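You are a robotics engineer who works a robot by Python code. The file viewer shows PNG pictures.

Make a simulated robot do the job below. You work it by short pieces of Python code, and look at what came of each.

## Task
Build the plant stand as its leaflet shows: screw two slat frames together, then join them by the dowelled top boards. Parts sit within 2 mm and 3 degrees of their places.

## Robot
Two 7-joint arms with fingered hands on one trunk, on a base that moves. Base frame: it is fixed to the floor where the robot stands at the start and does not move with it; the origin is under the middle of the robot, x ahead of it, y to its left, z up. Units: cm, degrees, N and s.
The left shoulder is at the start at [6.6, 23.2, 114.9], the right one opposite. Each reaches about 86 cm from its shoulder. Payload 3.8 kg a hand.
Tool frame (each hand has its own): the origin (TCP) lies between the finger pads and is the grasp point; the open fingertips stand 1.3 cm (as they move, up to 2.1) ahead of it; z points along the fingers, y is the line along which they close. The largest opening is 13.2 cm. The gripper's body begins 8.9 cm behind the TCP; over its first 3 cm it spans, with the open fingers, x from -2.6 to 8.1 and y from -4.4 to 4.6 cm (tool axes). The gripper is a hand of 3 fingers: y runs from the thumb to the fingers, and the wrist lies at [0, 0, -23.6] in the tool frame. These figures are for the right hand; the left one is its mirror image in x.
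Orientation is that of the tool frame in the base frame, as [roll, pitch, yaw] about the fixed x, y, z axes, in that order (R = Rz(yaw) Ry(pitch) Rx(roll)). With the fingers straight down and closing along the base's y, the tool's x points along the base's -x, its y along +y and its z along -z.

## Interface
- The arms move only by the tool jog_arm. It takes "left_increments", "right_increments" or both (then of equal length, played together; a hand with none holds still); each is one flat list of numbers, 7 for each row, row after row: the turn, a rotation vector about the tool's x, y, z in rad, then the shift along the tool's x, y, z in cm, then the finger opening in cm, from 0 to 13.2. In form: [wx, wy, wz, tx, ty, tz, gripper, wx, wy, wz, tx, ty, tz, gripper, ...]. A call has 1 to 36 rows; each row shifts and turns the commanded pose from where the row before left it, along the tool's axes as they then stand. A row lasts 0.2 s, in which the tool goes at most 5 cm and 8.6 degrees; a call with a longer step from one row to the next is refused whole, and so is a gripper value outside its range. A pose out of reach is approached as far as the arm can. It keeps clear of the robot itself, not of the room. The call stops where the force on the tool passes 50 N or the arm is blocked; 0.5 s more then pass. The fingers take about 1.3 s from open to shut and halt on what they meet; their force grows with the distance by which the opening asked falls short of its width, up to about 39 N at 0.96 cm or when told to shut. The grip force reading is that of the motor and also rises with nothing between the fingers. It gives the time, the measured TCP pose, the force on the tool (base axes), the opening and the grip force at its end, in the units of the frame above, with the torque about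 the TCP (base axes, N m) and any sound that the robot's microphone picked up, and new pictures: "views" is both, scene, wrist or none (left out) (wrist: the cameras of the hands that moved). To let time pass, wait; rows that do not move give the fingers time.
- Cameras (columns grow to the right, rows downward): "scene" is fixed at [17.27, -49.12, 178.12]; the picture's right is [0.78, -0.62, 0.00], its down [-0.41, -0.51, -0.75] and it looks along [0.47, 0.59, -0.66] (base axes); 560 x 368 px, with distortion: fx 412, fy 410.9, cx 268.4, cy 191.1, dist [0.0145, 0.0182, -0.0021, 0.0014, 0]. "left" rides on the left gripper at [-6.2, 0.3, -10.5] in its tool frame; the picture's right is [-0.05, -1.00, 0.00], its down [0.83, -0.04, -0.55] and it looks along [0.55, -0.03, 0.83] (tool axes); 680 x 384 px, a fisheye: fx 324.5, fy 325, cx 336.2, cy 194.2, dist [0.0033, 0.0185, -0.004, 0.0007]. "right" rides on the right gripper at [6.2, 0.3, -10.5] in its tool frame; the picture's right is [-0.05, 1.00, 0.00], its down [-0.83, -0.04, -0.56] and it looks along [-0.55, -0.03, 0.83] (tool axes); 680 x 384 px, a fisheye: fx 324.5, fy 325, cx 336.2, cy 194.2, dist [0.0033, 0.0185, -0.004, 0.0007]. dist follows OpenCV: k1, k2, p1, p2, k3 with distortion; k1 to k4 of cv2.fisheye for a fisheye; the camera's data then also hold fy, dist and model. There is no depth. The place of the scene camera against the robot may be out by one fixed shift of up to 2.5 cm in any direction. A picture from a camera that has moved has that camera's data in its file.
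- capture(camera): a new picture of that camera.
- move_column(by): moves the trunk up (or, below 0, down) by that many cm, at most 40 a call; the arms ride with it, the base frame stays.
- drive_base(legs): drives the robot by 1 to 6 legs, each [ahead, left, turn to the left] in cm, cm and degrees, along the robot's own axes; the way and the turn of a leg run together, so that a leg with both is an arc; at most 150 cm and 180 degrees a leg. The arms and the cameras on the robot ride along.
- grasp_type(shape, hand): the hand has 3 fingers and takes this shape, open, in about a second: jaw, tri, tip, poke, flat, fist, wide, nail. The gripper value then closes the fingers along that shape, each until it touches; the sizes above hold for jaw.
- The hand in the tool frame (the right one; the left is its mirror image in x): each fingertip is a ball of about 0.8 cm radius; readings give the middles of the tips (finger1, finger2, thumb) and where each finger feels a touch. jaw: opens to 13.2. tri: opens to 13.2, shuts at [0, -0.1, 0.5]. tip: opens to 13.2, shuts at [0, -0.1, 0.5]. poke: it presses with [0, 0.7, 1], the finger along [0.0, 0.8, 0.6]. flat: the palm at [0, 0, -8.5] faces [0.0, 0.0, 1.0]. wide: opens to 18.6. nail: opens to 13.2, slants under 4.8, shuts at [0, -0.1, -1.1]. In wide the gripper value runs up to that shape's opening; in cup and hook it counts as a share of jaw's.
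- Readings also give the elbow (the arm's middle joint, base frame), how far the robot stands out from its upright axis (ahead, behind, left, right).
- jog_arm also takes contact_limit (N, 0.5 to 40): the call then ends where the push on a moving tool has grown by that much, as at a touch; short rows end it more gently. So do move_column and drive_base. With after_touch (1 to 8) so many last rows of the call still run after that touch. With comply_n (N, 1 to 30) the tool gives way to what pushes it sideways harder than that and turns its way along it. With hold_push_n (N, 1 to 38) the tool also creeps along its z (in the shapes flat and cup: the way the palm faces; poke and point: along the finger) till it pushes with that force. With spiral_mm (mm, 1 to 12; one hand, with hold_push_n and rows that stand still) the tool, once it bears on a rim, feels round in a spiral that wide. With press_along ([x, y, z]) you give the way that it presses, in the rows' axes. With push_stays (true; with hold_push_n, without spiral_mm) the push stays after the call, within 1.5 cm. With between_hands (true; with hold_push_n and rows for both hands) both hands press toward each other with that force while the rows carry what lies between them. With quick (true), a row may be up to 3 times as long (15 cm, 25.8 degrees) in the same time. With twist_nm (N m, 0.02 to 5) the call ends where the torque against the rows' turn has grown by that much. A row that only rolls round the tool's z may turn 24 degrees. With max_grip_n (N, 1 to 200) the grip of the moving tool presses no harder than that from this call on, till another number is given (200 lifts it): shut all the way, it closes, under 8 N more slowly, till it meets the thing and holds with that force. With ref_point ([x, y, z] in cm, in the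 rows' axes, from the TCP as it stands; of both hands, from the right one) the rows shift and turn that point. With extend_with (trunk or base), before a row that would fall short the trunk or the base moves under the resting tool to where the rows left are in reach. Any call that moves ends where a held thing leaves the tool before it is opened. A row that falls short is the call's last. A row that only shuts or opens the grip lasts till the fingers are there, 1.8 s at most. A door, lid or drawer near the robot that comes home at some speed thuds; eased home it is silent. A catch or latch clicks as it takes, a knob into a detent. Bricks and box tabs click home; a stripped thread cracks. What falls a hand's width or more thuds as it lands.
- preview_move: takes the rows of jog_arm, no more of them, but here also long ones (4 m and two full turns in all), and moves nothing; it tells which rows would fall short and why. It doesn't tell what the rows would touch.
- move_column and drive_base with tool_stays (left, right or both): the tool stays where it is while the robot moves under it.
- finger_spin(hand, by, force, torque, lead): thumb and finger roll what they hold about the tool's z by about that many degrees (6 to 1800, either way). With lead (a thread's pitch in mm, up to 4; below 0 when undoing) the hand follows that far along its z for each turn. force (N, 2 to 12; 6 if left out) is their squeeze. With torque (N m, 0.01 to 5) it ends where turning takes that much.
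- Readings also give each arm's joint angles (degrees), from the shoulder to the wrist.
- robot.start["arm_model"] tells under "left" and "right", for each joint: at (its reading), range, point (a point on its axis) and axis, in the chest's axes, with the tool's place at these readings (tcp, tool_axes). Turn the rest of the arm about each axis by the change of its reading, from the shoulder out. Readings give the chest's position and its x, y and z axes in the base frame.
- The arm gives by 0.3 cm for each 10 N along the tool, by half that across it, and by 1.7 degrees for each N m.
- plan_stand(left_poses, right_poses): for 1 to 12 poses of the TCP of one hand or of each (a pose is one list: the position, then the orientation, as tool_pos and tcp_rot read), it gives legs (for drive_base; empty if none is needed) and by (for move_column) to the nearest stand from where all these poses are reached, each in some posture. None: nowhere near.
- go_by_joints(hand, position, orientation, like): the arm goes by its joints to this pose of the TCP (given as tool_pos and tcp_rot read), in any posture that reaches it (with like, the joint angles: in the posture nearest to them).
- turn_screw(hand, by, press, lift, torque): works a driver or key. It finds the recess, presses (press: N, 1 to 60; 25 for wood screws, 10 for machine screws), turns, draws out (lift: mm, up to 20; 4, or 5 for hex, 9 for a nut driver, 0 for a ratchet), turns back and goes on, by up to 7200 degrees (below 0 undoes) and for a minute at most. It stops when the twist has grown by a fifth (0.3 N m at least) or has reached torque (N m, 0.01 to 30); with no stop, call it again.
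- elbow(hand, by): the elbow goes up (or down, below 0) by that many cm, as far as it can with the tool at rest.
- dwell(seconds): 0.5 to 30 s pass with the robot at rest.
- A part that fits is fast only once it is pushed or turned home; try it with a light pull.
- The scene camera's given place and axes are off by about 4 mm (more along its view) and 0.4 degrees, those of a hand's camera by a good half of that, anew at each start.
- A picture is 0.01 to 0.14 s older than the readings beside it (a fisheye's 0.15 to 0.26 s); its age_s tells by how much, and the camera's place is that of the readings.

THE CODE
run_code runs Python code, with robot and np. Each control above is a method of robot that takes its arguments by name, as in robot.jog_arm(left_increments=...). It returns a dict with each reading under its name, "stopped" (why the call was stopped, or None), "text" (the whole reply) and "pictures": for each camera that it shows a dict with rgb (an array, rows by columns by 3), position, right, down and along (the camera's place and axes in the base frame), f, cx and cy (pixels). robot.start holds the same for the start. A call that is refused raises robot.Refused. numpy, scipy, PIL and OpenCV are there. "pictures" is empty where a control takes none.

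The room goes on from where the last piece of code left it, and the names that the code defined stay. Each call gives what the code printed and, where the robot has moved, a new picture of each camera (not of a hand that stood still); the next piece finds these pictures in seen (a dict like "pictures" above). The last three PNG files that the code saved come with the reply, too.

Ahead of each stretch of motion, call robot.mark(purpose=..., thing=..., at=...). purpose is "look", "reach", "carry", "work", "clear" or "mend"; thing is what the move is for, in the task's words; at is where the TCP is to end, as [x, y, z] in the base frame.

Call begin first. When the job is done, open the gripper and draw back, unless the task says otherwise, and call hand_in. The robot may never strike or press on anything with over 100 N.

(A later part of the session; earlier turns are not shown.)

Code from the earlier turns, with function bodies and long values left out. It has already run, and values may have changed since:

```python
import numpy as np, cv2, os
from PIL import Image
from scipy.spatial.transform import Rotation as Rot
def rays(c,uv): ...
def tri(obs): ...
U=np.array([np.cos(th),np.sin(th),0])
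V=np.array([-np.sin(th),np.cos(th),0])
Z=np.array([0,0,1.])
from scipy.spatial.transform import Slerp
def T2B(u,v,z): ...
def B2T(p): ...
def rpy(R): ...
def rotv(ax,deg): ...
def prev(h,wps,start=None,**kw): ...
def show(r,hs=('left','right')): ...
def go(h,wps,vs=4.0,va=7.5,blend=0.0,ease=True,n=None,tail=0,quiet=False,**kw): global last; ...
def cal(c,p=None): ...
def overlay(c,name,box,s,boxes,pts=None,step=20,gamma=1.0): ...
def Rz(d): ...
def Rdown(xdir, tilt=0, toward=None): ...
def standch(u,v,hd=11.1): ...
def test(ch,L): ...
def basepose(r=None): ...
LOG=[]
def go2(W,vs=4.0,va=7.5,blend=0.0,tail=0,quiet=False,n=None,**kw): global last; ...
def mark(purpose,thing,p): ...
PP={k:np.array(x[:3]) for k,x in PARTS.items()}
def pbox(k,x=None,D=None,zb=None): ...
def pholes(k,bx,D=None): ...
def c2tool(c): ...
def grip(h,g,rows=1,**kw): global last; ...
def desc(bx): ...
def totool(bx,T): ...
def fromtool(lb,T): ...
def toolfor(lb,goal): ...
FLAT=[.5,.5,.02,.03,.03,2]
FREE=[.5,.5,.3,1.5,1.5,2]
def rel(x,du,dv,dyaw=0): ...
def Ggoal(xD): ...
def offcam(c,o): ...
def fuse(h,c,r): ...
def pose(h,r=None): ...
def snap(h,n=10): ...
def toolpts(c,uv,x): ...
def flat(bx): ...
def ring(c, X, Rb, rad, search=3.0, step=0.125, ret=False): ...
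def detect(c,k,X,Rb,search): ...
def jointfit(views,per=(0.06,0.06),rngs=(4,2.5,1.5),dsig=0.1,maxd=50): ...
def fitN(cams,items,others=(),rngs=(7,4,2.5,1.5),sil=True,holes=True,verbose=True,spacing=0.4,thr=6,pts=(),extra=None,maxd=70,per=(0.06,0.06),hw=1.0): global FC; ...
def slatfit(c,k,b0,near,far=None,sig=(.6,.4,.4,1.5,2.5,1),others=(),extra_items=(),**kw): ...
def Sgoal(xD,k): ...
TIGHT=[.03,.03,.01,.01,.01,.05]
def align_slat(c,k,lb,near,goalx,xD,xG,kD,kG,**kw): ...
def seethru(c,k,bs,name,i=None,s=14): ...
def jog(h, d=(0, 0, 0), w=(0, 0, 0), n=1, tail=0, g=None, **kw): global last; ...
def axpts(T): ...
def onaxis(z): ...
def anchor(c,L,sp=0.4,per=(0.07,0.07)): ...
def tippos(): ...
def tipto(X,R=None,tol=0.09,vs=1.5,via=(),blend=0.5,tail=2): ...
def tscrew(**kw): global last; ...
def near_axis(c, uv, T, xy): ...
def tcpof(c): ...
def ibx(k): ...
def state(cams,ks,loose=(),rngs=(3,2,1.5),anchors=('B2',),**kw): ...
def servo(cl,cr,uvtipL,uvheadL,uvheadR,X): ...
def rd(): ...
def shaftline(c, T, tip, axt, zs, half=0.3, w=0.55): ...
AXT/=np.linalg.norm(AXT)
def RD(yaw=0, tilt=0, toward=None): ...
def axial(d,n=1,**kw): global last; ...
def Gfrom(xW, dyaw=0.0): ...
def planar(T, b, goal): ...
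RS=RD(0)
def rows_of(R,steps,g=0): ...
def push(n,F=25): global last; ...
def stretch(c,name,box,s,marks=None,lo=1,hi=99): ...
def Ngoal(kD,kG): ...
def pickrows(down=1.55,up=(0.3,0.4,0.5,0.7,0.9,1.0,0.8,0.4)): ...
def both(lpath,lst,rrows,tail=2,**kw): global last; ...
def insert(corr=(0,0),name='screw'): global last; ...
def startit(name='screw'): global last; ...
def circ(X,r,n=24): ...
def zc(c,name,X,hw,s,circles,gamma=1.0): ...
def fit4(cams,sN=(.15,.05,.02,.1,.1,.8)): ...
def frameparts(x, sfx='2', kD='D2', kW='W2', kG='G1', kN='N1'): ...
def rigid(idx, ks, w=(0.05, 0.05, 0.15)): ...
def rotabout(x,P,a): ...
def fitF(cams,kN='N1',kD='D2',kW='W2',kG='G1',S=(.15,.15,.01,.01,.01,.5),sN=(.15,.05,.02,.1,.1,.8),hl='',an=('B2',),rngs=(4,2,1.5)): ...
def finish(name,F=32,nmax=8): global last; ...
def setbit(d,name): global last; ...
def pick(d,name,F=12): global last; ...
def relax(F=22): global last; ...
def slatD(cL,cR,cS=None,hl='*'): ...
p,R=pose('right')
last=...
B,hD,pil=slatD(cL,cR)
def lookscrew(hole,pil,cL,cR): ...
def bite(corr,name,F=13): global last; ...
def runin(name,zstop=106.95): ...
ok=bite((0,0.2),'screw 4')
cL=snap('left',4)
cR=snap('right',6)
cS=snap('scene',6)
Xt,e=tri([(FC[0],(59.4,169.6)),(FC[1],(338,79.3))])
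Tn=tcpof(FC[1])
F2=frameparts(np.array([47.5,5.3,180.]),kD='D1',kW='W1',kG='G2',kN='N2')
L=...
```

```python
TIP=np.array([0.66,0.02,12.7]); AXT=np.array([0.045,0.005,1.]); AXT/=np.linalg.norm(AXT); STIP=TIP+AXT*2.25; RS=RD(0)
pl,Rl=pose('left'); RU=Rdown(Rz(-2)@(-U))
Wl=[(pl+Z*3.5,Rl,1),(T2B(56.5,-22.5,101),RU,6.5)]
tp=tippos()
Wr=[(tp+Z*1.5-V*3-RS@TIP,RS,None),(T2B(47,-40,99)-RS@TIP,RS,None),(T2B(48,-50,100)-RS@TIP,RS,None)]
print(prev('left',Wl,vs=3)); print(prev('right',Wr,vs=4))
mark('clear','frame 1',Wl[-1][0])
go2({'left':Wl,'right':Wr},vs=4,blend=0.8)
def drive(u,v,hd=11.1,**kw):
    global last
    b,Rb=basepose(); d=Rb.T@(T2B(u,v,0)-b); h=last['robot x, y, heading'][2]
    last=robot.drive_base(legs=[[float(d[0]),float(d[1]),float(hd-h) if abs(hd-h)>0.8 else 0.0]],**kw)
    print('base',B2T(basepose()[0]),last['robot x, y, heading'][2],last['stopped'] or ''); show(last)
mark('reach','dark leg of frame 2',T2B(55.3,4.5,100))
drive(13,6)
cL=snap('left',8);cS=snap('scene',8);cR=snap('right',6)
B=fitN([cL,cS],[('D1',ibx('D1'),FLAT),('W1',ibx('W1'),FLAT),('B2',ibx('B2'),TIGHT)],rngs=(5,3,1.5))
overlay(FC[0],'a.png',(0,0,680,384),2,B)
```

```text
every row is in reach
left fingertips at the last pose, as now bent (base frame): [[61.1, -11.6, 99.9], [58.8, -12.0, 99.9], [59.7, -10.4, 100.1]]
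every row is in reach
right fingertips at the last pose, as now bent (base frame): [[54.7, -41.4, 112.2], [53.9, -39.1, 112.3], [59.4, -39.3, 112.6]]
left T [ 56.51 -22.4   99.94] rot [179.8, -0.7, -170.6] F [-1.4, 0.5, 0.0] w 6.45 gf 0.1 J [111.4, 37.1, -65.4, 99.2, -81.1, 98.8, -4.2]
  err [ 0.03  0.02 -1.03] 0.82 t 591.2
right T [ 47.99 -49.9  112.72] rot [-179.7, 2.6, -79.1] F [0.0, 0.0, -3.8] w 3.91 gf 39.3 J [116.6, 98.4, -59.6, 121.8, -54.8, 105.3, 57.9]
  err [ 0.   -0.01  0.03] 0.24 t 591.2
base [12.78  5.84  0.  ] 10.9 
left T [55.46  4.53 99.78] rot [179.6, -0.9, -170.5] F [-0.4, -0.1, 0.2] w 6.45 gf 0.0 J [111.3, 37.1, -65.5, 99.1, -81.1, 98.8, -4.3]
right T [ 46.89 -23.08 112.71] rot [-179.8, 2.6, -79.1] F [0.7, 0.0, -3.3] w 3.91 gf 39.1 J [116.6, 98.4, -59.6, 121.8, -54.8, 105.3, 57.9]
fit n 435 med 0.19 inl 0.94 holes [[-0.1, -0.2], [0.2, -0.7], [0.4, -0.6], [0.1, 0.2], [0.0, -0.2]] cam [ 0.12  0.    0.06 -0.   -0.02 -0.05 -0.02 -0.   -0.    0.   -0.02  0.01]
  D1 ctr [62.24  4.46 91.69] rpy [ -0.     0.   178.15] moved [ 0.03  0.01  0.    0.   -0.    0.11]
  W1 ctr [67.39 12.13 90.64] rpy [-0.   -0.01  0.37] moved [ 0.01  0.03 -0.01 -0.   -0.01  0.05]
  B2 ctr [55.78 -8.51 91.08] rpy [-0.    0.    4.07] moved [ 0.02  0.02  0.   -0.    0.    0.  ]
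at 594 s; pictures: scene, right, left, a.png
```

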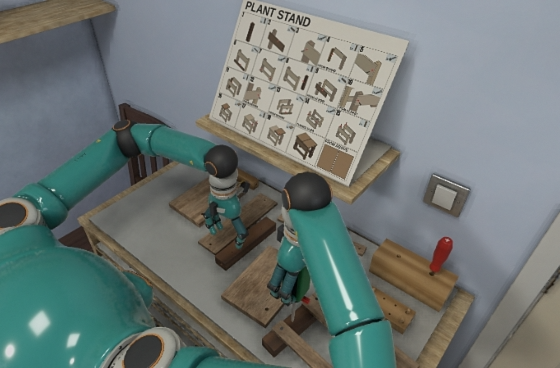

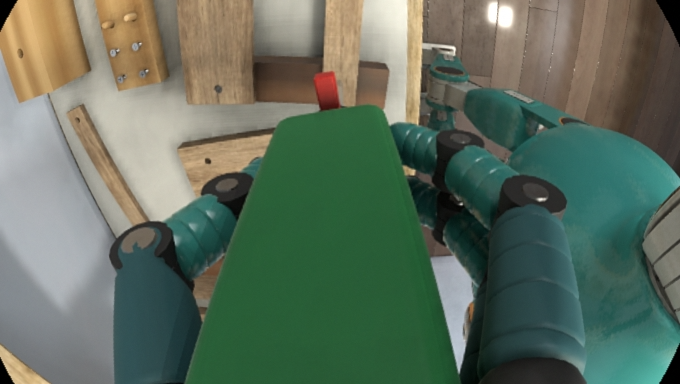

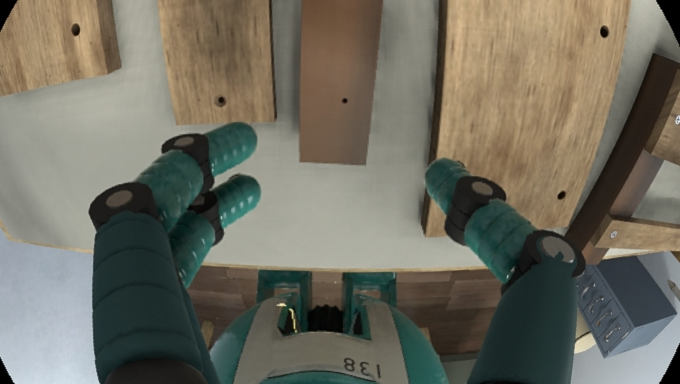

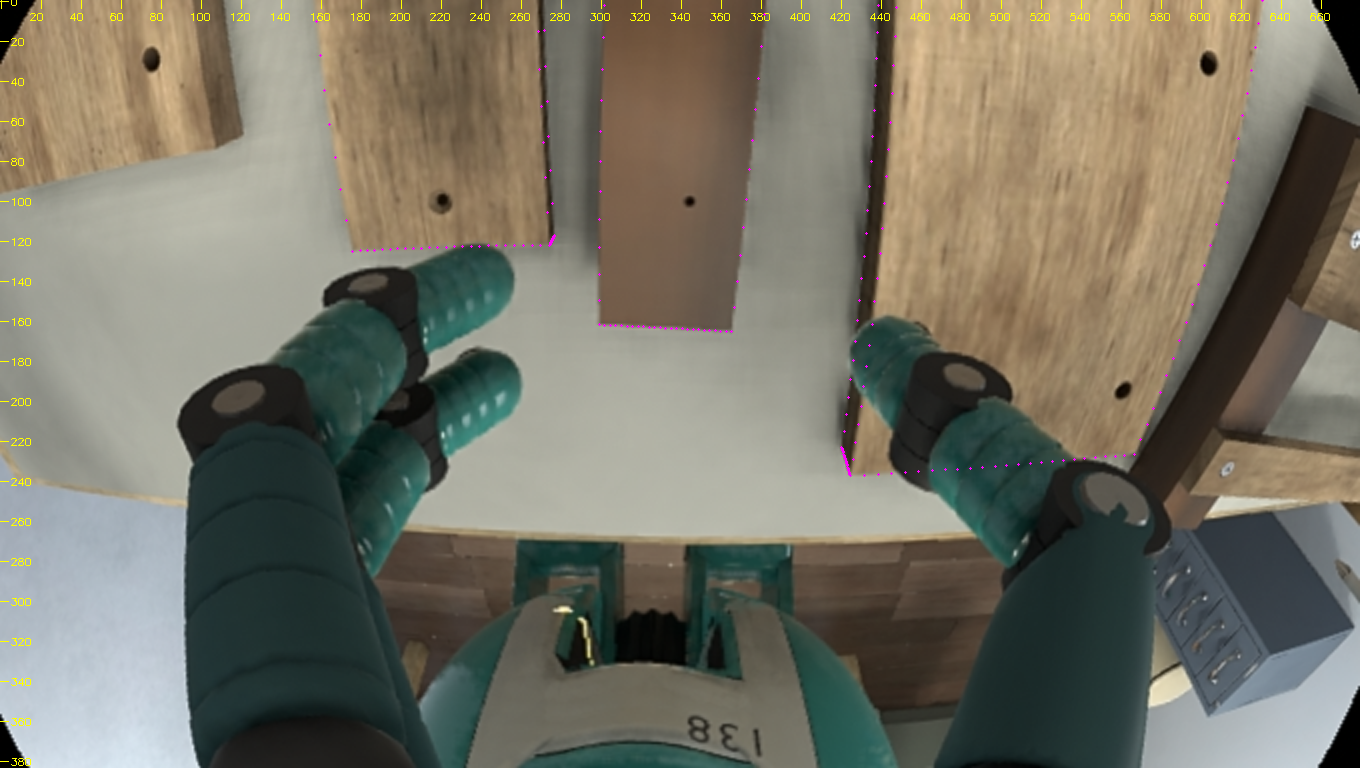

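```python
PP['D1']=flat(B[0]); PP['W1']=flat(B[1]); xD=PP['D1']
g=rel(xD,2.8,0); RG=Rdown(Rz(xD[2]-180)@(-U)); X=T2B(g[0],g[1],92.75)
mark('reach','dark leg',X)
go('left',[(X+Z*2.5,RG,5.9),(X,RG,5.9)],vs=2.5,blend=0.6)
grip('left',0,max_grip_n=30)
g2=rel(F2['D1'],2.8,0); X2=T2B(g2[0],g2[1],92.75); R2=Rdown(-U)
mark('carry','dark leg',X2)
go('left',[(X+Z*0.9-U*0.8,RG,None),(X2+Z*0.9+U*0.8,R2,None),(X2+Z*0.02,R2,None)],vs=3,blend=0.5,tail=2)
cL=snap('left',6);cS=snap('scene',6)
B=fitN([cL,cS],[('D1',pbox('D1',F2['D1']),[.3,.3,.05,.3,.3,1]),('B2',ibx('B2'),TIGHT)],rngs=(6,3,1.5))
overlay(FC[0],'a.png',(0,0,680,384),2,B)
```

```text
left T [59.39  4.72 92.72] rot [179.9, 0.0, -170.5] F [-0.1, -0.1, 0.3] w 5.96 gf 0.0 J [105.3, 35.0, -70.1, 93.1, -89.3, 93.1, -11.0]
  err [-0.03  0.08  0.07] 0.24 t 595.9
left grip 3.52 29.9 F [0.6, -0.4, 0.2] tips [[-1.21, 2.48, 0.6], [1.12, 2.56, 0.61], [-0.01, -2.59, 0.24]] 
left_touch: [[-1.09, 2.03, 0.51], [1.2, 2.03, 0.53], [-0.03, -2.04, 0.3]]
right_touch: [[1.09, 1.86, 0.57], [-1.22, 2.21, 0.47], [0.08, -2.23, 0.18]]
left T [44.74  5.3  92.73] rot [-180.0, 0.2, -169.3] F [-0.5, -0.4, 0.1] w 3.52 gf 29.8 J [104.5, 36.5, -69.0, 123.2, -88.0, 93.2, 18.7]
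  err [ 0.04 -0.06 -0.03] 0.5 t 599.4
fit n 245 med 0.12 inl 1.0 holes [[0.2, -0.0], [0.1, 0.2], [0.1, -0.2]] cam [-0.02  0.02  0.02 -0.   -0.   -0.   -0.02  0.01 -0.   -0.01 -0.01  0.  ]
  D1 ctr [47.56  5.2  91.73] rpy [  0.03   0.01 179.38] moved [ 0.06 -0.1   0.04 -0.03 -0.01 -0.62]
  B2 ctr [55.78 -8.53 91.08] rpy [-0.   -0.    4.07] moved [ 0.02 -0.01 -0.   -0.   -0.    0.01]
at 599 s; pictures: scene, left, a.png
```

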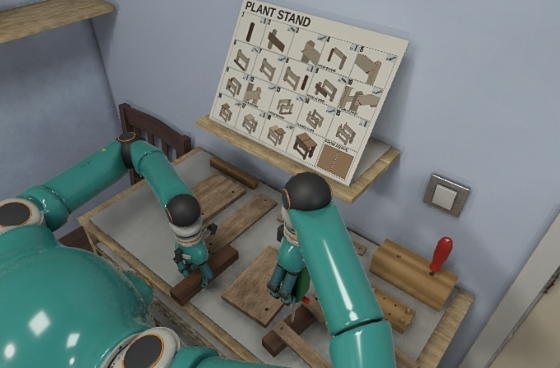

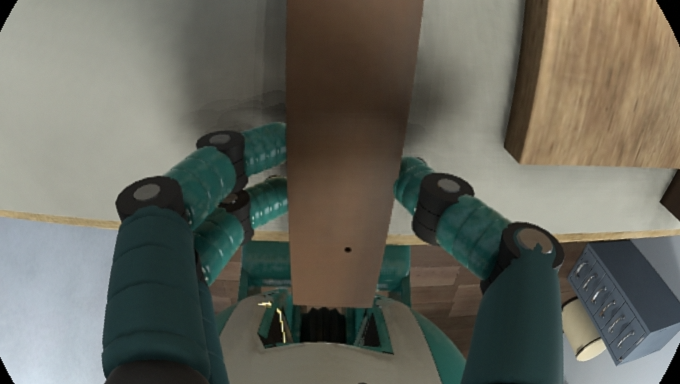

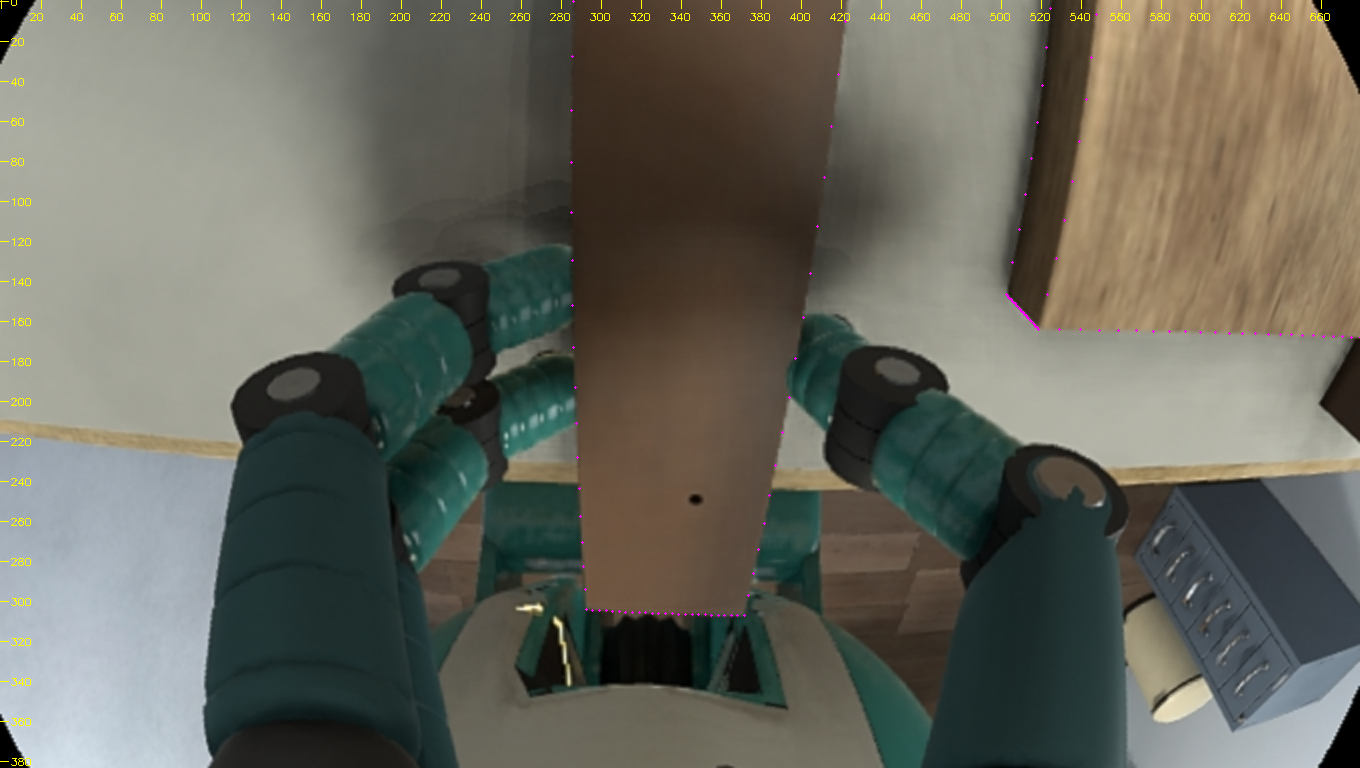

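```python
PP['D1']=flat(B[0])
def toolpt(c,uv,x):
    T=c2tool(c); o=(c['position']-T[0])@T[1]; d=rays(c,uv)[0]@T[1]; return (o+d*(x-o[0])/d[0]).round(2)
print('open 3.5: thumb knuckles',toolpt(cL,(448,186),-0.9),toolpt(cL,(534,241),-1.0),'finger',toolpt(cL,(220,139),-2.1),toolpt(cL,(147,191),-2.2))
c65=[c for c in LOG if c['kind']=='left'][-2]; c65=cal(c65)
print('open 6.45: thumb',toolpt(c65,(481,188),-0.9),toolpt(c65,(555,250),-1.0),'finger',toolpt(c65,(184,142),-2.1),toolpt(c65,(119,198),-2.2))
```

```text
open 3.5: thumb knuckles [-0.9  -3.46 -1.69] [-1.   -5.3  -4.53] finger [-2.1   3.89 -1.47] [-2.2   4.78 -4.63]
open 6.45: thumb [-0.9  -4.69 -1.7 ] [-1.   -5.86 -4.92] finger [-2.1   5.04 -1.71] [-2.2   5.42 -4.98]
at 599 s; pictures: none, as the robot has not moved
```

```python
pl,Rl=pose('left'); RT=Rdown(-V,15,-U); XG=T2B(81.7,36.0,92.5)
Wl=[(pl+Z*3.2,Rl,6.0),(T2B(52,18,98),Rdown(Rz(30)@(-U)),5.5),(T2B(64,35,98),Rdown(-V,10,-U),4.6),(XG-RT[:,2]*5.0,RT,4.3)]
t=prev('left',Wl+[(XG,RT,4.3)],vs=4,blend=1); print(t)
if t.startswith('every row'):
    mark('clear','dark leg',pl+Z*3)
    go('left',[(pl,Rl,5.8)],n=2,quiet=True)
    mark('reach','light leg',XG)
    go('left',Wl,vs=4.2,blend=0.9,tail=2)
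    cL=snap('left',8);cS=snap('scene',6)
    B=fitN([cL,cS],[('G2',ibx('G2'),FLAT),('B1',ibx('B1'),[.1,.1,.01,.01,.01,.2]),('W1',ibx('W1'),TIGHT)],rngs=(6,3,1.5))
    overlay(FC[0],'a.png',(0,0,680,384),2,B,pts=[T2B(u,v,89.2) for u in (87.5,) for v in range(10,46,3)])
```

```text
every row is in reach
left fingertips at the last pose, as now bent (base frame): [[70.5, 52.0, 91.1], [71.0, 49.6, 91.1], [75.6, 51.7, 92.6]]
left T [80.3  36.12 97.17] rot [-165.2, 0.0, -78.6] F [0.3, 0.0, -0.2] w 4.3 gf 0.1 J [99.2, 60.4, -65.0, 65.2, -96.2, 83.7, 27.5]
  err [-0.11  0.13 -0.14] 0.44 t 605.3
fit n 711 med 0.13 inl 0.98 holes [[0.3, -0.2], [0.5, -0.1], [0.3, 0.0], [0.1, -0.0], [0.1, 0.1], [0.4, 1.4], [0.3, 0.0], [0.2, -0.0]] cam [ 0.04  0.02 -0.09 -0.08  0.01 -0.03 -0.01 -0.    0.    0.   -0.01  0.  ]
  G2 ctr [82.24 28.84 91.67] rpy [  0.     0.   -89.77] moved [ 0.02 -0.01 -0.    0.   -0.    0.11]
  B1 ctr [68.38 26.48 91.09] rpy [-0.    0.   -0.46] moved [ 0.05 -0.01  0.01 -0.    0.   -0.05]
  W1 ctr [67.38 12.11 90.64] rpy [ 0.   -0.    0.38] moved [-0.01 -0.02 -0.01  0.   -0.    0.01]
at 605 s; pictures: scene, left, a.png
```

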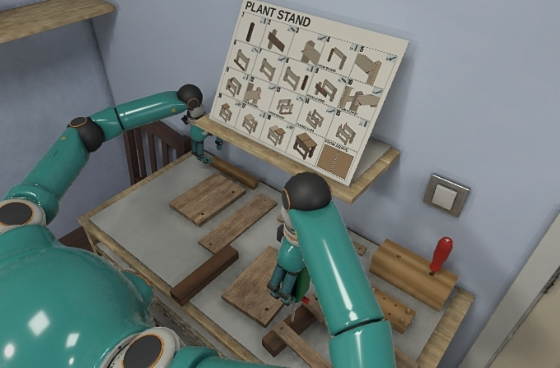

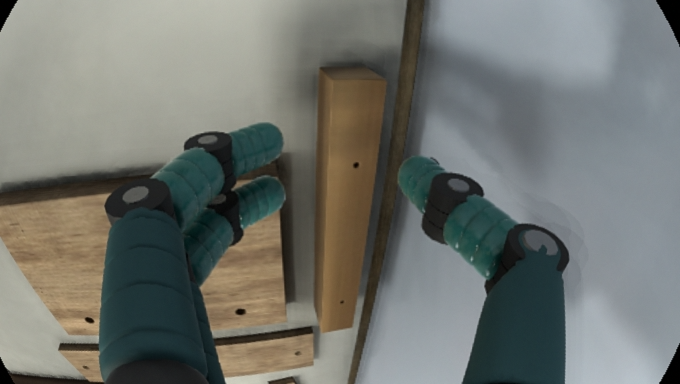

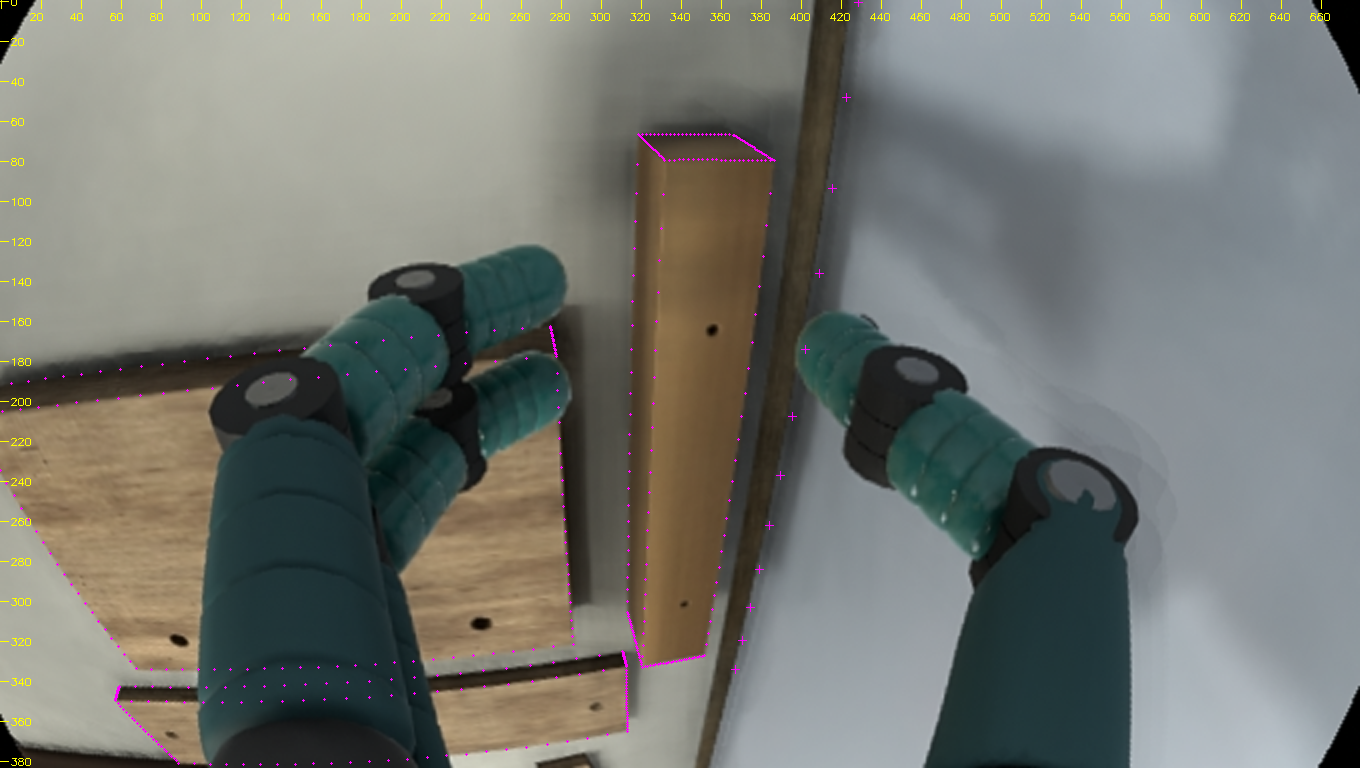

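```python
PP['G2']=flat(B[0]); PP['B1']=flat(B[1])
XG=T2B(81.8,36.1,92.5)
go('left',[(XG+Z*2.2-U*0.05,RT,4.3),(XG,RT,4.3)],vs=1.5,blend=0.4,contact_limit=4)
if not last['stopped']:
    grip('left',0,max_grip_n=35)
    p,R=pose('left'); mark('carry','light leg',p+Z*5)
    go('left',[(p+Z*2.0-U*0.4,R,None),(p+Z*4.8-U*1.5,R,None)],vs=2,blend=0.5,tail=2)
    cL=snap('left',6);cS=snap('scene',6)
    b0=ibx('G2'); b0=(b0[0]+(pose('left')[0]-p)-U*0.35-Z*0.3,b0[1],b0[2])
    B=fitN([cL,cS],[('G2',b0,[.4,.3,.5,4,4,2]),('B1',ibx('B1'),TIGHT),('W1',ibx('W1'),TIGHT)],rngs=(10,6,3,1.5))
    overlay(FC[0],'a.png',(0,0,680,384),2,B)
```

```text
left T [81.85 36.26 92.47] rot [-164.9, -0.4, -79.1] F [-0.4, 0.0, 0.2] w 4.3 gf 0.1 J [95.8, 56.9, -65.7, 60.4, -97.5, 78.6, 24.8]
  err [0.05 0.01 0.1 ] 0.44 t 607.7
left grip 2.54 35.0 F [0.8, -0.1, 1.6] tips [[-1.15, 2.14, 0.5], [1.15, 2.03, 0.49], [0.05, -1.94, 0.27]] 
left_touch: [[-1.21, 1.5, 0.63], [1.07, 1.47, 0.66], [-0.07, -1.27, 0.21]]
right_touch: [[1.03, 1.99, 0.59], [-1.16, 2.22, 0.5], [0.08, -2.25, 0.1]]
left T [80.37 36.17 97.28] rot [-164.9, -0.3, -79.1] F [-0.2, 0.6, -1.6] w 2.55 gf 34.7 J [99.0, 60.6, -64.5, 65.3, -96.1, 83.6, 26.9]
  err [ 0.03  0.04 -0.04] 0.11 t 610.6
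fit n 640 med 0.14 inl 0.96 holes [[5.1, -0.1], [0.4, 0.1], [0.0, -0.1], [0.9, -0.1], [1.4, 1.6], [0.2, 0.1], [0.1, 0.0]] cam [-0.    0.02  0.04 -0.02  0.01 -0.02 -0.01 -0.01 -0.    0.01 -0.    0.  ]
  G2 ctr [80.7  28.92 96.11] rpy [  3.6    3.58 -88.22] moved [ 0.28  0.05 -0.03  3.64 -3.53  1.43]
  B1 ctr [68.37 26.49 91.09] rpy [-0.    0.   -0.45] moved [-0.01  0.01  0.01 -0.    0.    0.  ]
  W1 ctr [67.39 12.12 90.64] rpy [ 0.   -0.    0.37] moved [ 0.   -0.01 -0.01  0.   -0.   -0.  ]
at 611 s; pictures: scene, left, a.png
```

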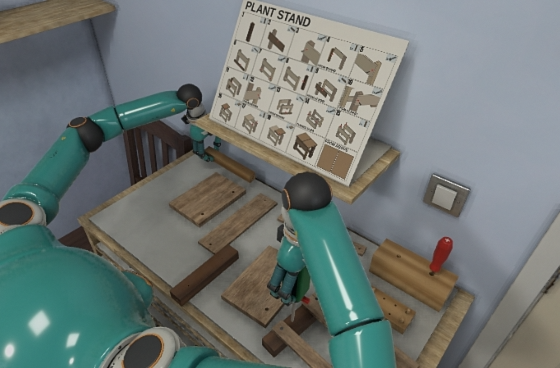

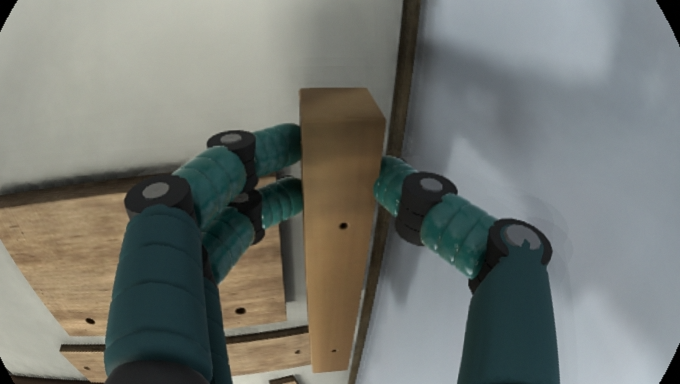

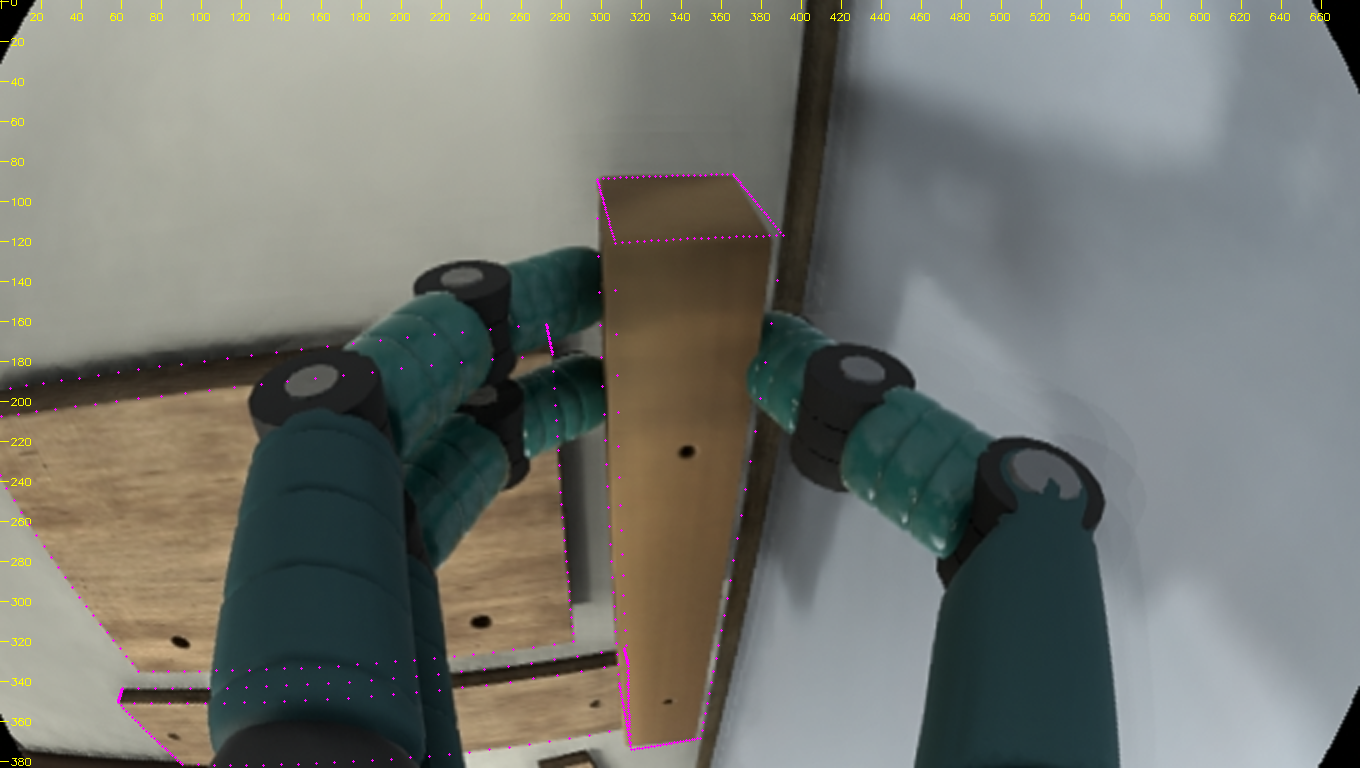

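```python
b1=(B[0][0]-U*0.08,rotv(V,-5)@B[0][1],B[0][2])
B=fitN([cL,cS],[('G2',b1,[.4,.3,.5,4,6,2]),('B1',ibx('B1'),TIGHT),('W1',ibx('W1'),TIGHT)],rngs=(3,2,1.5))
lbG=totool(B[0],tcpof(FC[0])); print(lbG[0],rpy(lbG[1]))
xG=Ggoal(PP['D1']); goalG=pbox('G2',xG); pg,Rg=toolfor(lbG,goalG); print(xG,B2T(pg),rpy(Rg))
p,R=pose('left'); sl=Slerp([0,1],Rot.from_matrix([R,Rg]))
Wl=[(T2B(73,36,97.5),sl(0.15).as_matrix(),None),(T2B(61,32,97),sl(0.85).as_matrix(),None),(pg+Z*3+U*0.5,Rg,None),(pg+Z*0.9,Rg,None)]
t=prev('left',Wl,vs=3.5,blend=1); print(t)
if t.startswith('every row'):
    mark('carry','light leg',pg)
    go('left',Wl,vs=3.3,va=7,blend=0.9,tail=2)
    cL=snap('left',6);cS=snap('scene',6)
    B=fitN([cL,cS],[('G2',fromtool(lbG,c2tool(cL)),[.3,.3,.3,4,2,1.5]),('D1',ibx('D1'),[.05,.05,.01,.01,.01,.15]),('B1',ibx('B1'),TIGHT)],rngs=(6,3,2,1.5))
    overlay(FC[0],'a.png',(0,0,680,384),2,B)
```

```text
fit n 647 med 0.14 inl 0.98 holes [[0.1, 0.2], [0.4, 0.1], [0.0, -0.1], [0.7, -0.1], [1.0, 1.9], [0.3, 0.0], [0.2, -0.0]] cam [ 0.01  0.02  0.03 -0.02  0.02 -0.02 -0.01 -0.01  0.    0.   -0.01  0.  ]
  G2 ctr [80.62 28.93 96.08] rpy [  7.57   3.69 -88.25] moved [-0.    0.01 -0.03  0.25  1.04 -0.27]
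  B1 ctr [68.38 26.49 91.09] rpy [-0.    0.   -0.45] moved [-0.    0.01  0.01 -0.    0.    0.  ]
  W1 ctr [67.39 12.11 90.64] rpy [ 0.   -0.    0.36] moved [-0.   -0.01 -0.01  0.   -0.   -0.  ]
[7.19 0.11 1.31] [172.47  -4.33  -0.83]
[ 47.81  28.53 179.38] [55.08 28.34 92.46] [-172.38   -4.19 -170.92]
every row is in reach
left fingertips at the last pose, as now bent (base frame): [[49.3, 40.6, 92.4], [47.0, 40.1, 92.6], [48.8, 36.6, 93.3]]
left T [55.06 28.4  93.16] rot [-172.6, -4.1, -170.8] F [-0.9, -0.4, -2.6] w 2.55 gf 35.5 J [87.8, 79.5, -60.3, 117.1, -77.4, 86.3, -33.1]
  err [-0.05  0.07 -0.1 ] 0.25 t 614.5
fit n 544 med 0.12 inl 0.94 holes [[-0.6, 0.1], [0.5, -1.7], [0.1, -0.1], [0.0, -0.0], [0.1, 0.2], [0.3, -0.0], [0.2, -0.1]] cam [ 0.02 -0.04 -0.06 -0.08  0.03  0.05 -0.01  0.   -0.   -0.   -0.01  0.  ]
  G2 ctr [47.75 28.39 92.18] rpy [  1.39   1.73 179.83] moved [-0.01 -0.19 -0.28 -1.59 -1.62  0.3 ]
  D1 ctr [47.58  5.2  91.69] rpy [  0.     0.   179.37] moved [ 0.02  0.01 -0.01 -0.   -0.   -0.01]
  B1 ctr [68.36 26.47 91.08] rpy [-0.    0.   -0.43] moved [-0.01 -0.    0.   -0.    0.    0.03]
at 614 s; pictures: scene, left, a.png
```

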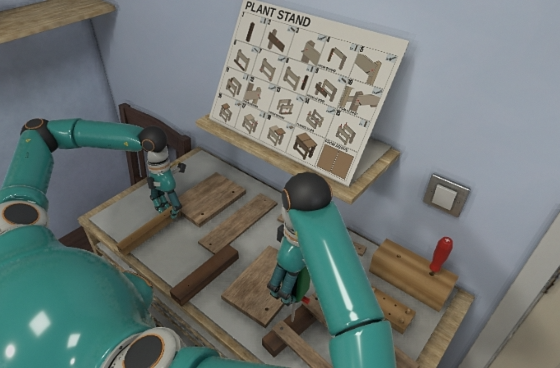

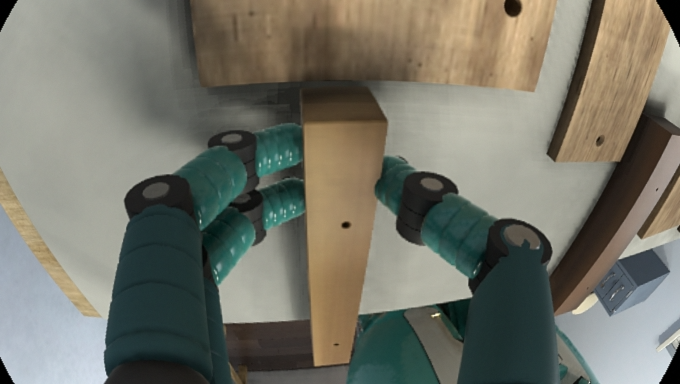

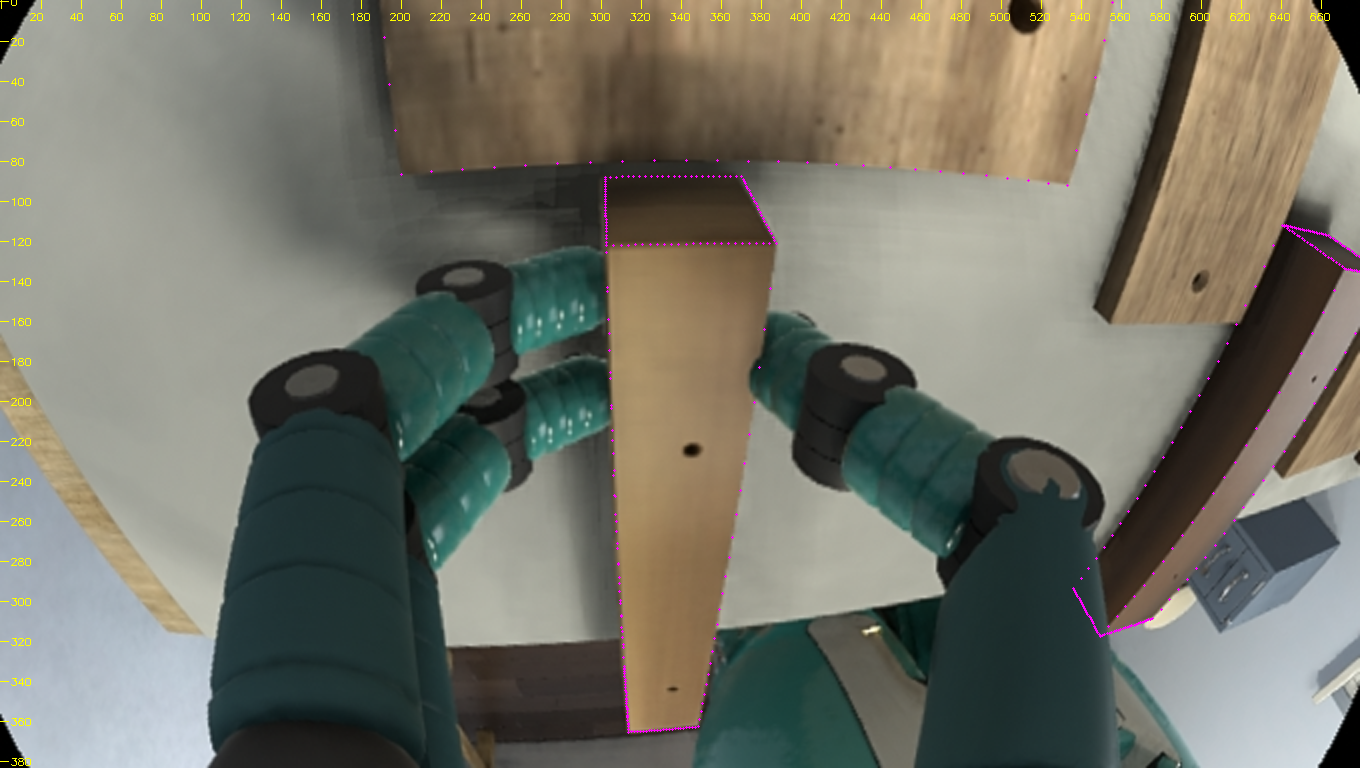

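```python
show(last)
cL=snap('left'); cS=snap('scene'); cR=snap('right')
Image.fromarray(cL['rgb'].astype(np.uint8)).resize((1360,768)).save('a.png'); Image.fromarray(cS['rgb'].astype(np.uint8)).resize((1120,736)).save('b.png')
print(desc(B[0]))
```

```text
left T [55.06 28.4  93.16] rot [-172.6, -4.1, -170.8] F [-0.9, -0.4, -2.6] w 2.55 gf 35.5 J [87.8, 79.5, -60.3, 117.1, -77.4, 86.3, -33.1]
right T [ 46.9  -23.11 112.7 ] rot [-179.8, 2.7, -79.1] F [0.7, 0.2, -3.0] w 3.91 gf 38.5 J [116.8, 98.4, -59.5, 121.7, -54.7, 105.5, 58.0]
ctr [47.75 28.39 92.18] rpy [  1.39   1.73 179.83]
at 614 s; pictures: a.png, b.png
```

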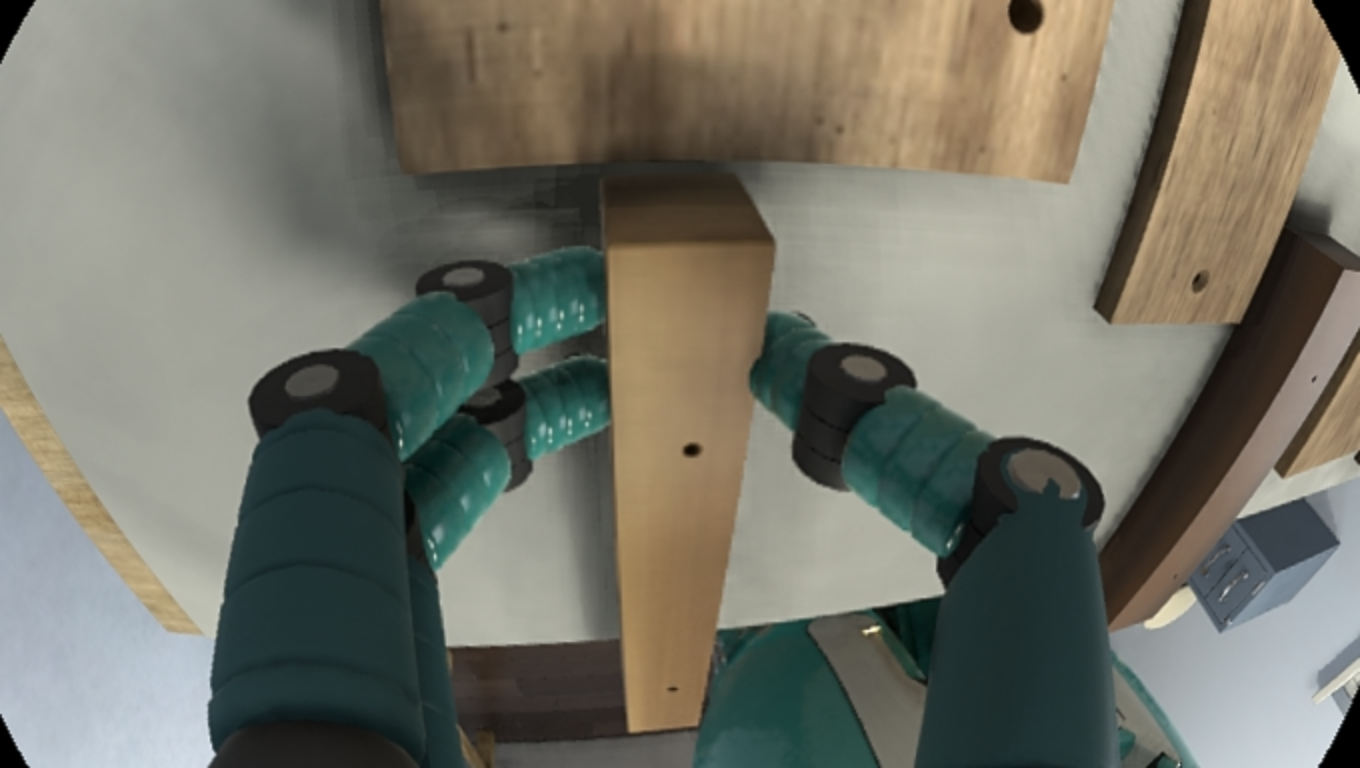

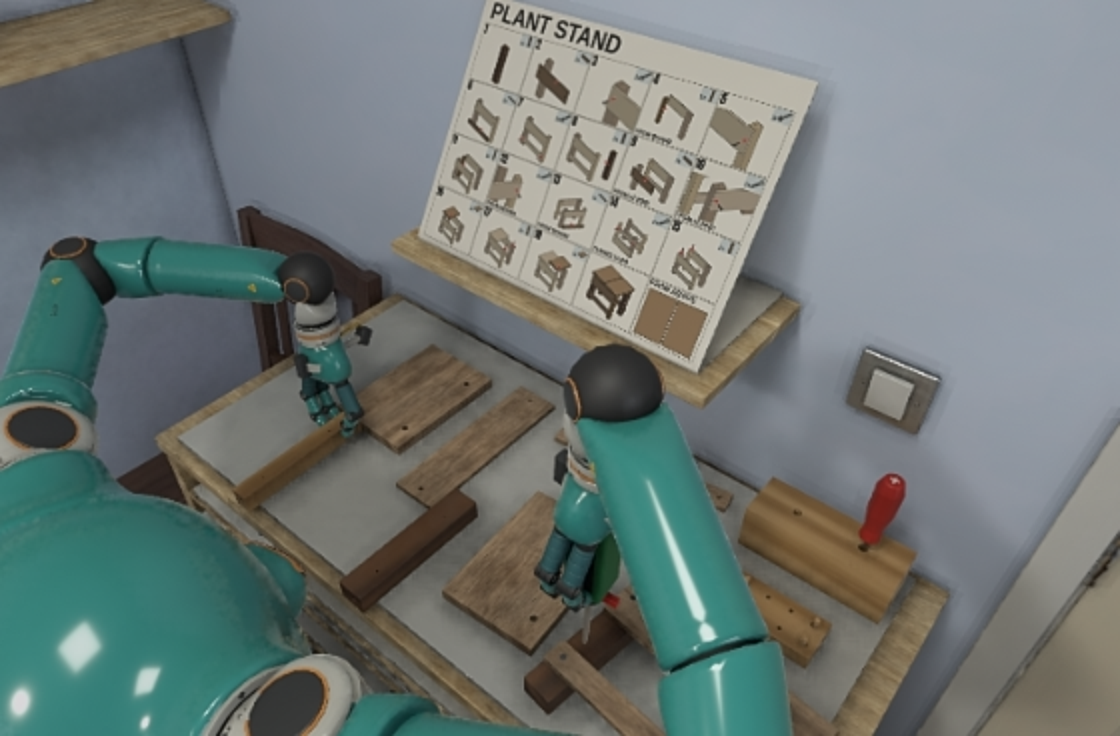

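```python
T=pose('left'); lb=totool(B[0],T); xg=Ggoal(PP['D1']); goal=pbox('G2',xg); Tg=toolfor(lb,goal)
print(xg,B2T(Tg[0]),rpy(Tg[1]),B2T(Tg[0]-T[0]))
mark('carry','light leg of frame 2 (set it down)',Tg[0])
go('left',[(Tg[0]+Z*0.3,Tg[1],None),(Tg[0]-Z*0.05,Tg[1],None)],vs=0.25,va=1.2,tail=2,contact_limit=7)
cL=snap('left'); cS=snap('scene')
b0=fromtool(lb,pose('left'))
B=fitN([cL,cS],[('G2',b0,FREE),('D1',ibx('D1'),[.1,.1,.01,.01,.01,.3]),('B1',ibx('B1'),TIGHT),('W1',ibx('W1'),TIGHT)],rngs=(5,3,2,1.5))
overlay(cL,'a.png',(0,0,680,384),2,B)
```

```text
[ 47.81  28.53 179.38] [55.11 28.46 92.53] [-173.92   -5.86 -171.09] [ 0.09  0.06 -0.72]
left T [55.28 28.46 92.44] rot [-173.9, -5.7, -171.2] F [-0.2, 0.0, -2.2] w 2.55 gf 35.3 J [88.0, 77.5, -61.3, 115.3, -77.9, 87.9, -33.4]
  err [ 0.11 -0.05  0.03] 0.15 t 616.0
fit n 768 med 0.13 inl 0.96 holes [[-0.7, 0.1], [0.1, -1.2], [0.2, -0.2], [-0.3, -0.1], [-0.0, -0.2], [0.1, 0.2], [0.3, 0.0], [0.3, -0.0]] cam [ 0.01  0.05 -0.05 -0.09  0.03  0.07 -0.02 -0.01 -0.    0.   -0.01  0.  ]
  G2 ctr [47.86 28.5  91.71] rpy [  0.03   0.12 179.31] moved [-0.06  0.02  0.08 -0.    0.01  0.01]
  D1 ctr [47.58  5.22 91.69] rpy [  0.     0.   179.42] moved [ 0.02  0.03 -0.   -0.   -0.    0.04]
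  B1 ctr [68.36 26.48 91.08] rpy [-0.    0.   -0.42] moved [-0.01  0.    0.01 -0.    0.    0.03]
  W1 ctr [67.41 12.11 90.64] rpy [ 0.   -0.    0.37] moved [ 0.02 -0.01 -0.01  0.   -0.   -0.  ]
at 616 s; pictures: scene, left, a.png
```

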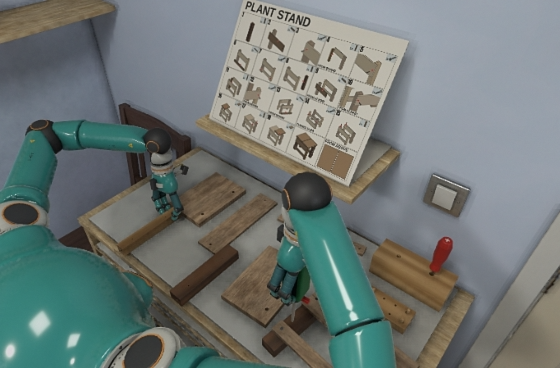

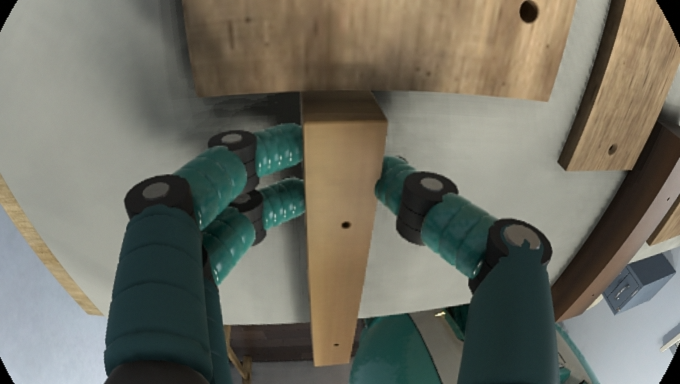

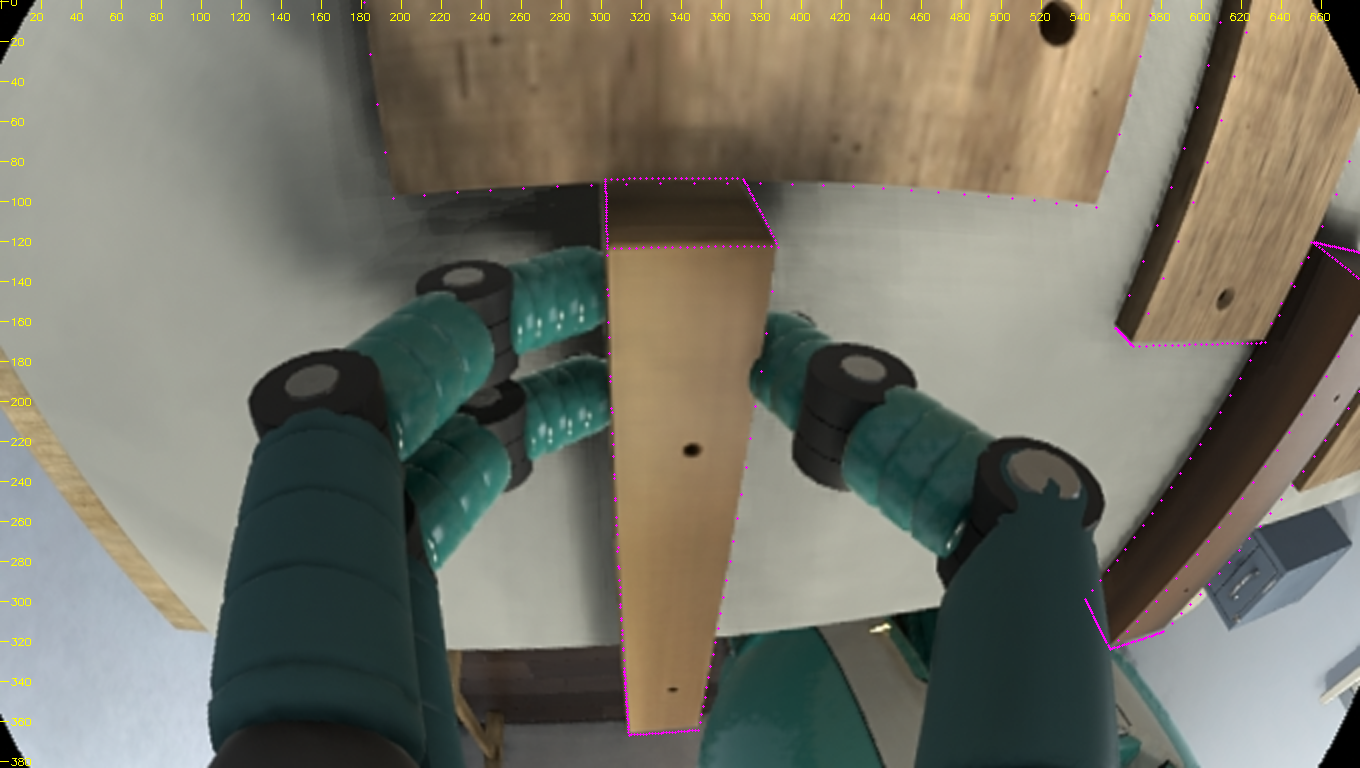

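```python
PP['G2']=flat(B[0]); PP['D1']=flat(B[1])
p,R=pose('left'); mark('clear','light leg of frame 2',p+Z*6)
go('left',[(p,R,2.7)],n=2,quiet=True)
go('left',[(p,R,5.0),(p+Z*6,Rdown(-U),8.0)],vs=2.5,blend=0.3,tail=0)
mark('reach','wide slat of frame 2',T2B(61,12.1,91.5))
drive(7.8,6.0)
Rw=Rdown(-U)
print(prev('left',[(T2B(61,12.1,97),Rw,None),(T2B(61,12.1,91.3),Rw,None),(T2B(55,14,91.3),Rw,None),(T2B(37.3,14,91.3),Rw,None),(T2B(37.2,14,90.9),Rw,None)],vs=3))
cL=snap('left'); cS=snap('scene')
B=fitN([cL,cS],[('G2',ibx('G2'),FLAT),('D1',ibx('D1'),[.1,.1,.01,.01,.01,.3]),('B1',ibx('B1'),TIGHT),('W1',ibx('W1'),TIGHT)],rngs=(5,3,2,1.5))
overlay(cL,'a.png',(0,0,680,384),2,B)
```

```text
left T [55.15 28.55 98.57] rot [-180.0, 0.0, -168.6] F [-0.4, -0.4, -0.8] w 7.8 gf 0.1 J [95.9, 77.9, -58.8, 119.1, -78.3, 95.9, -24.8]
  err [-0.04  0.11  0.04] 0.28 t 618.6
base [8.21 5.86 0.  ] 11.1 
left T [50.38 28.71 98.49] rot [-180.0, -0.1, -168.7] F [-0.1, 1.0, 0.3] w 7.83 gf 0.0 J [95.9, 77.8, -58.8, 119.1, -78.3, 95.9, -24.8]
right T [ 42.02 -22.96 112.63] rot [-179.8, 2.7, -79.1] F [0.0, -0.6, -3.5] w 3.91 gf 39.4 J [116.8, 98.4, -59.5, 121.8, -54.7, 105.5, 58.0]
every row is in reach
left fingertips at the last pose, as now bent (base frame): [[34.0, 25.8, 90.3], [31.6, 25.4, 90.3], [34.7, 16.1, 90.5]]
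fit n 721 med 0.12 inl 0.97 holes [[-0.1, -0.0], [-0.7, -0.1], [-0.0, -0.2], [-0.1, -0.2], [-0.1, -0.2], [0.1, 0.2], [0.3, 0.0], [0.2, -0.0]] cam [ 0.04  0.16  0.   -0.03 -0.    0.05 -0.01 -0.01 -0.    0.   -0.01  0.  ]
  G2 ctr [47.93 28.5  91.67] rpy [ -0.     0.   179.12] moved [ 0.07 -0.01 -0.    0.   -0.   -0.19]
  D1 ctr [47.59  5.21 91.7 ] rpy [  0.    0.  179.5] moved [ 0.01 -0.01  0.   -0.   -0.    0.08]
  B1 ctr [68.38 26.48 91.08] rpy [-0.   -0.   -0.45] moved [ 0.  0.  0. -0. -0.  0.]
  W1 ctr [67.43 12.12 90.65] rpy [ 0.   -0.    0.37] moved [ 0.04 -0.   -0.01  0.   -0.    0.  ]
at 620 s; pictures: scene, right, left, a.png
```

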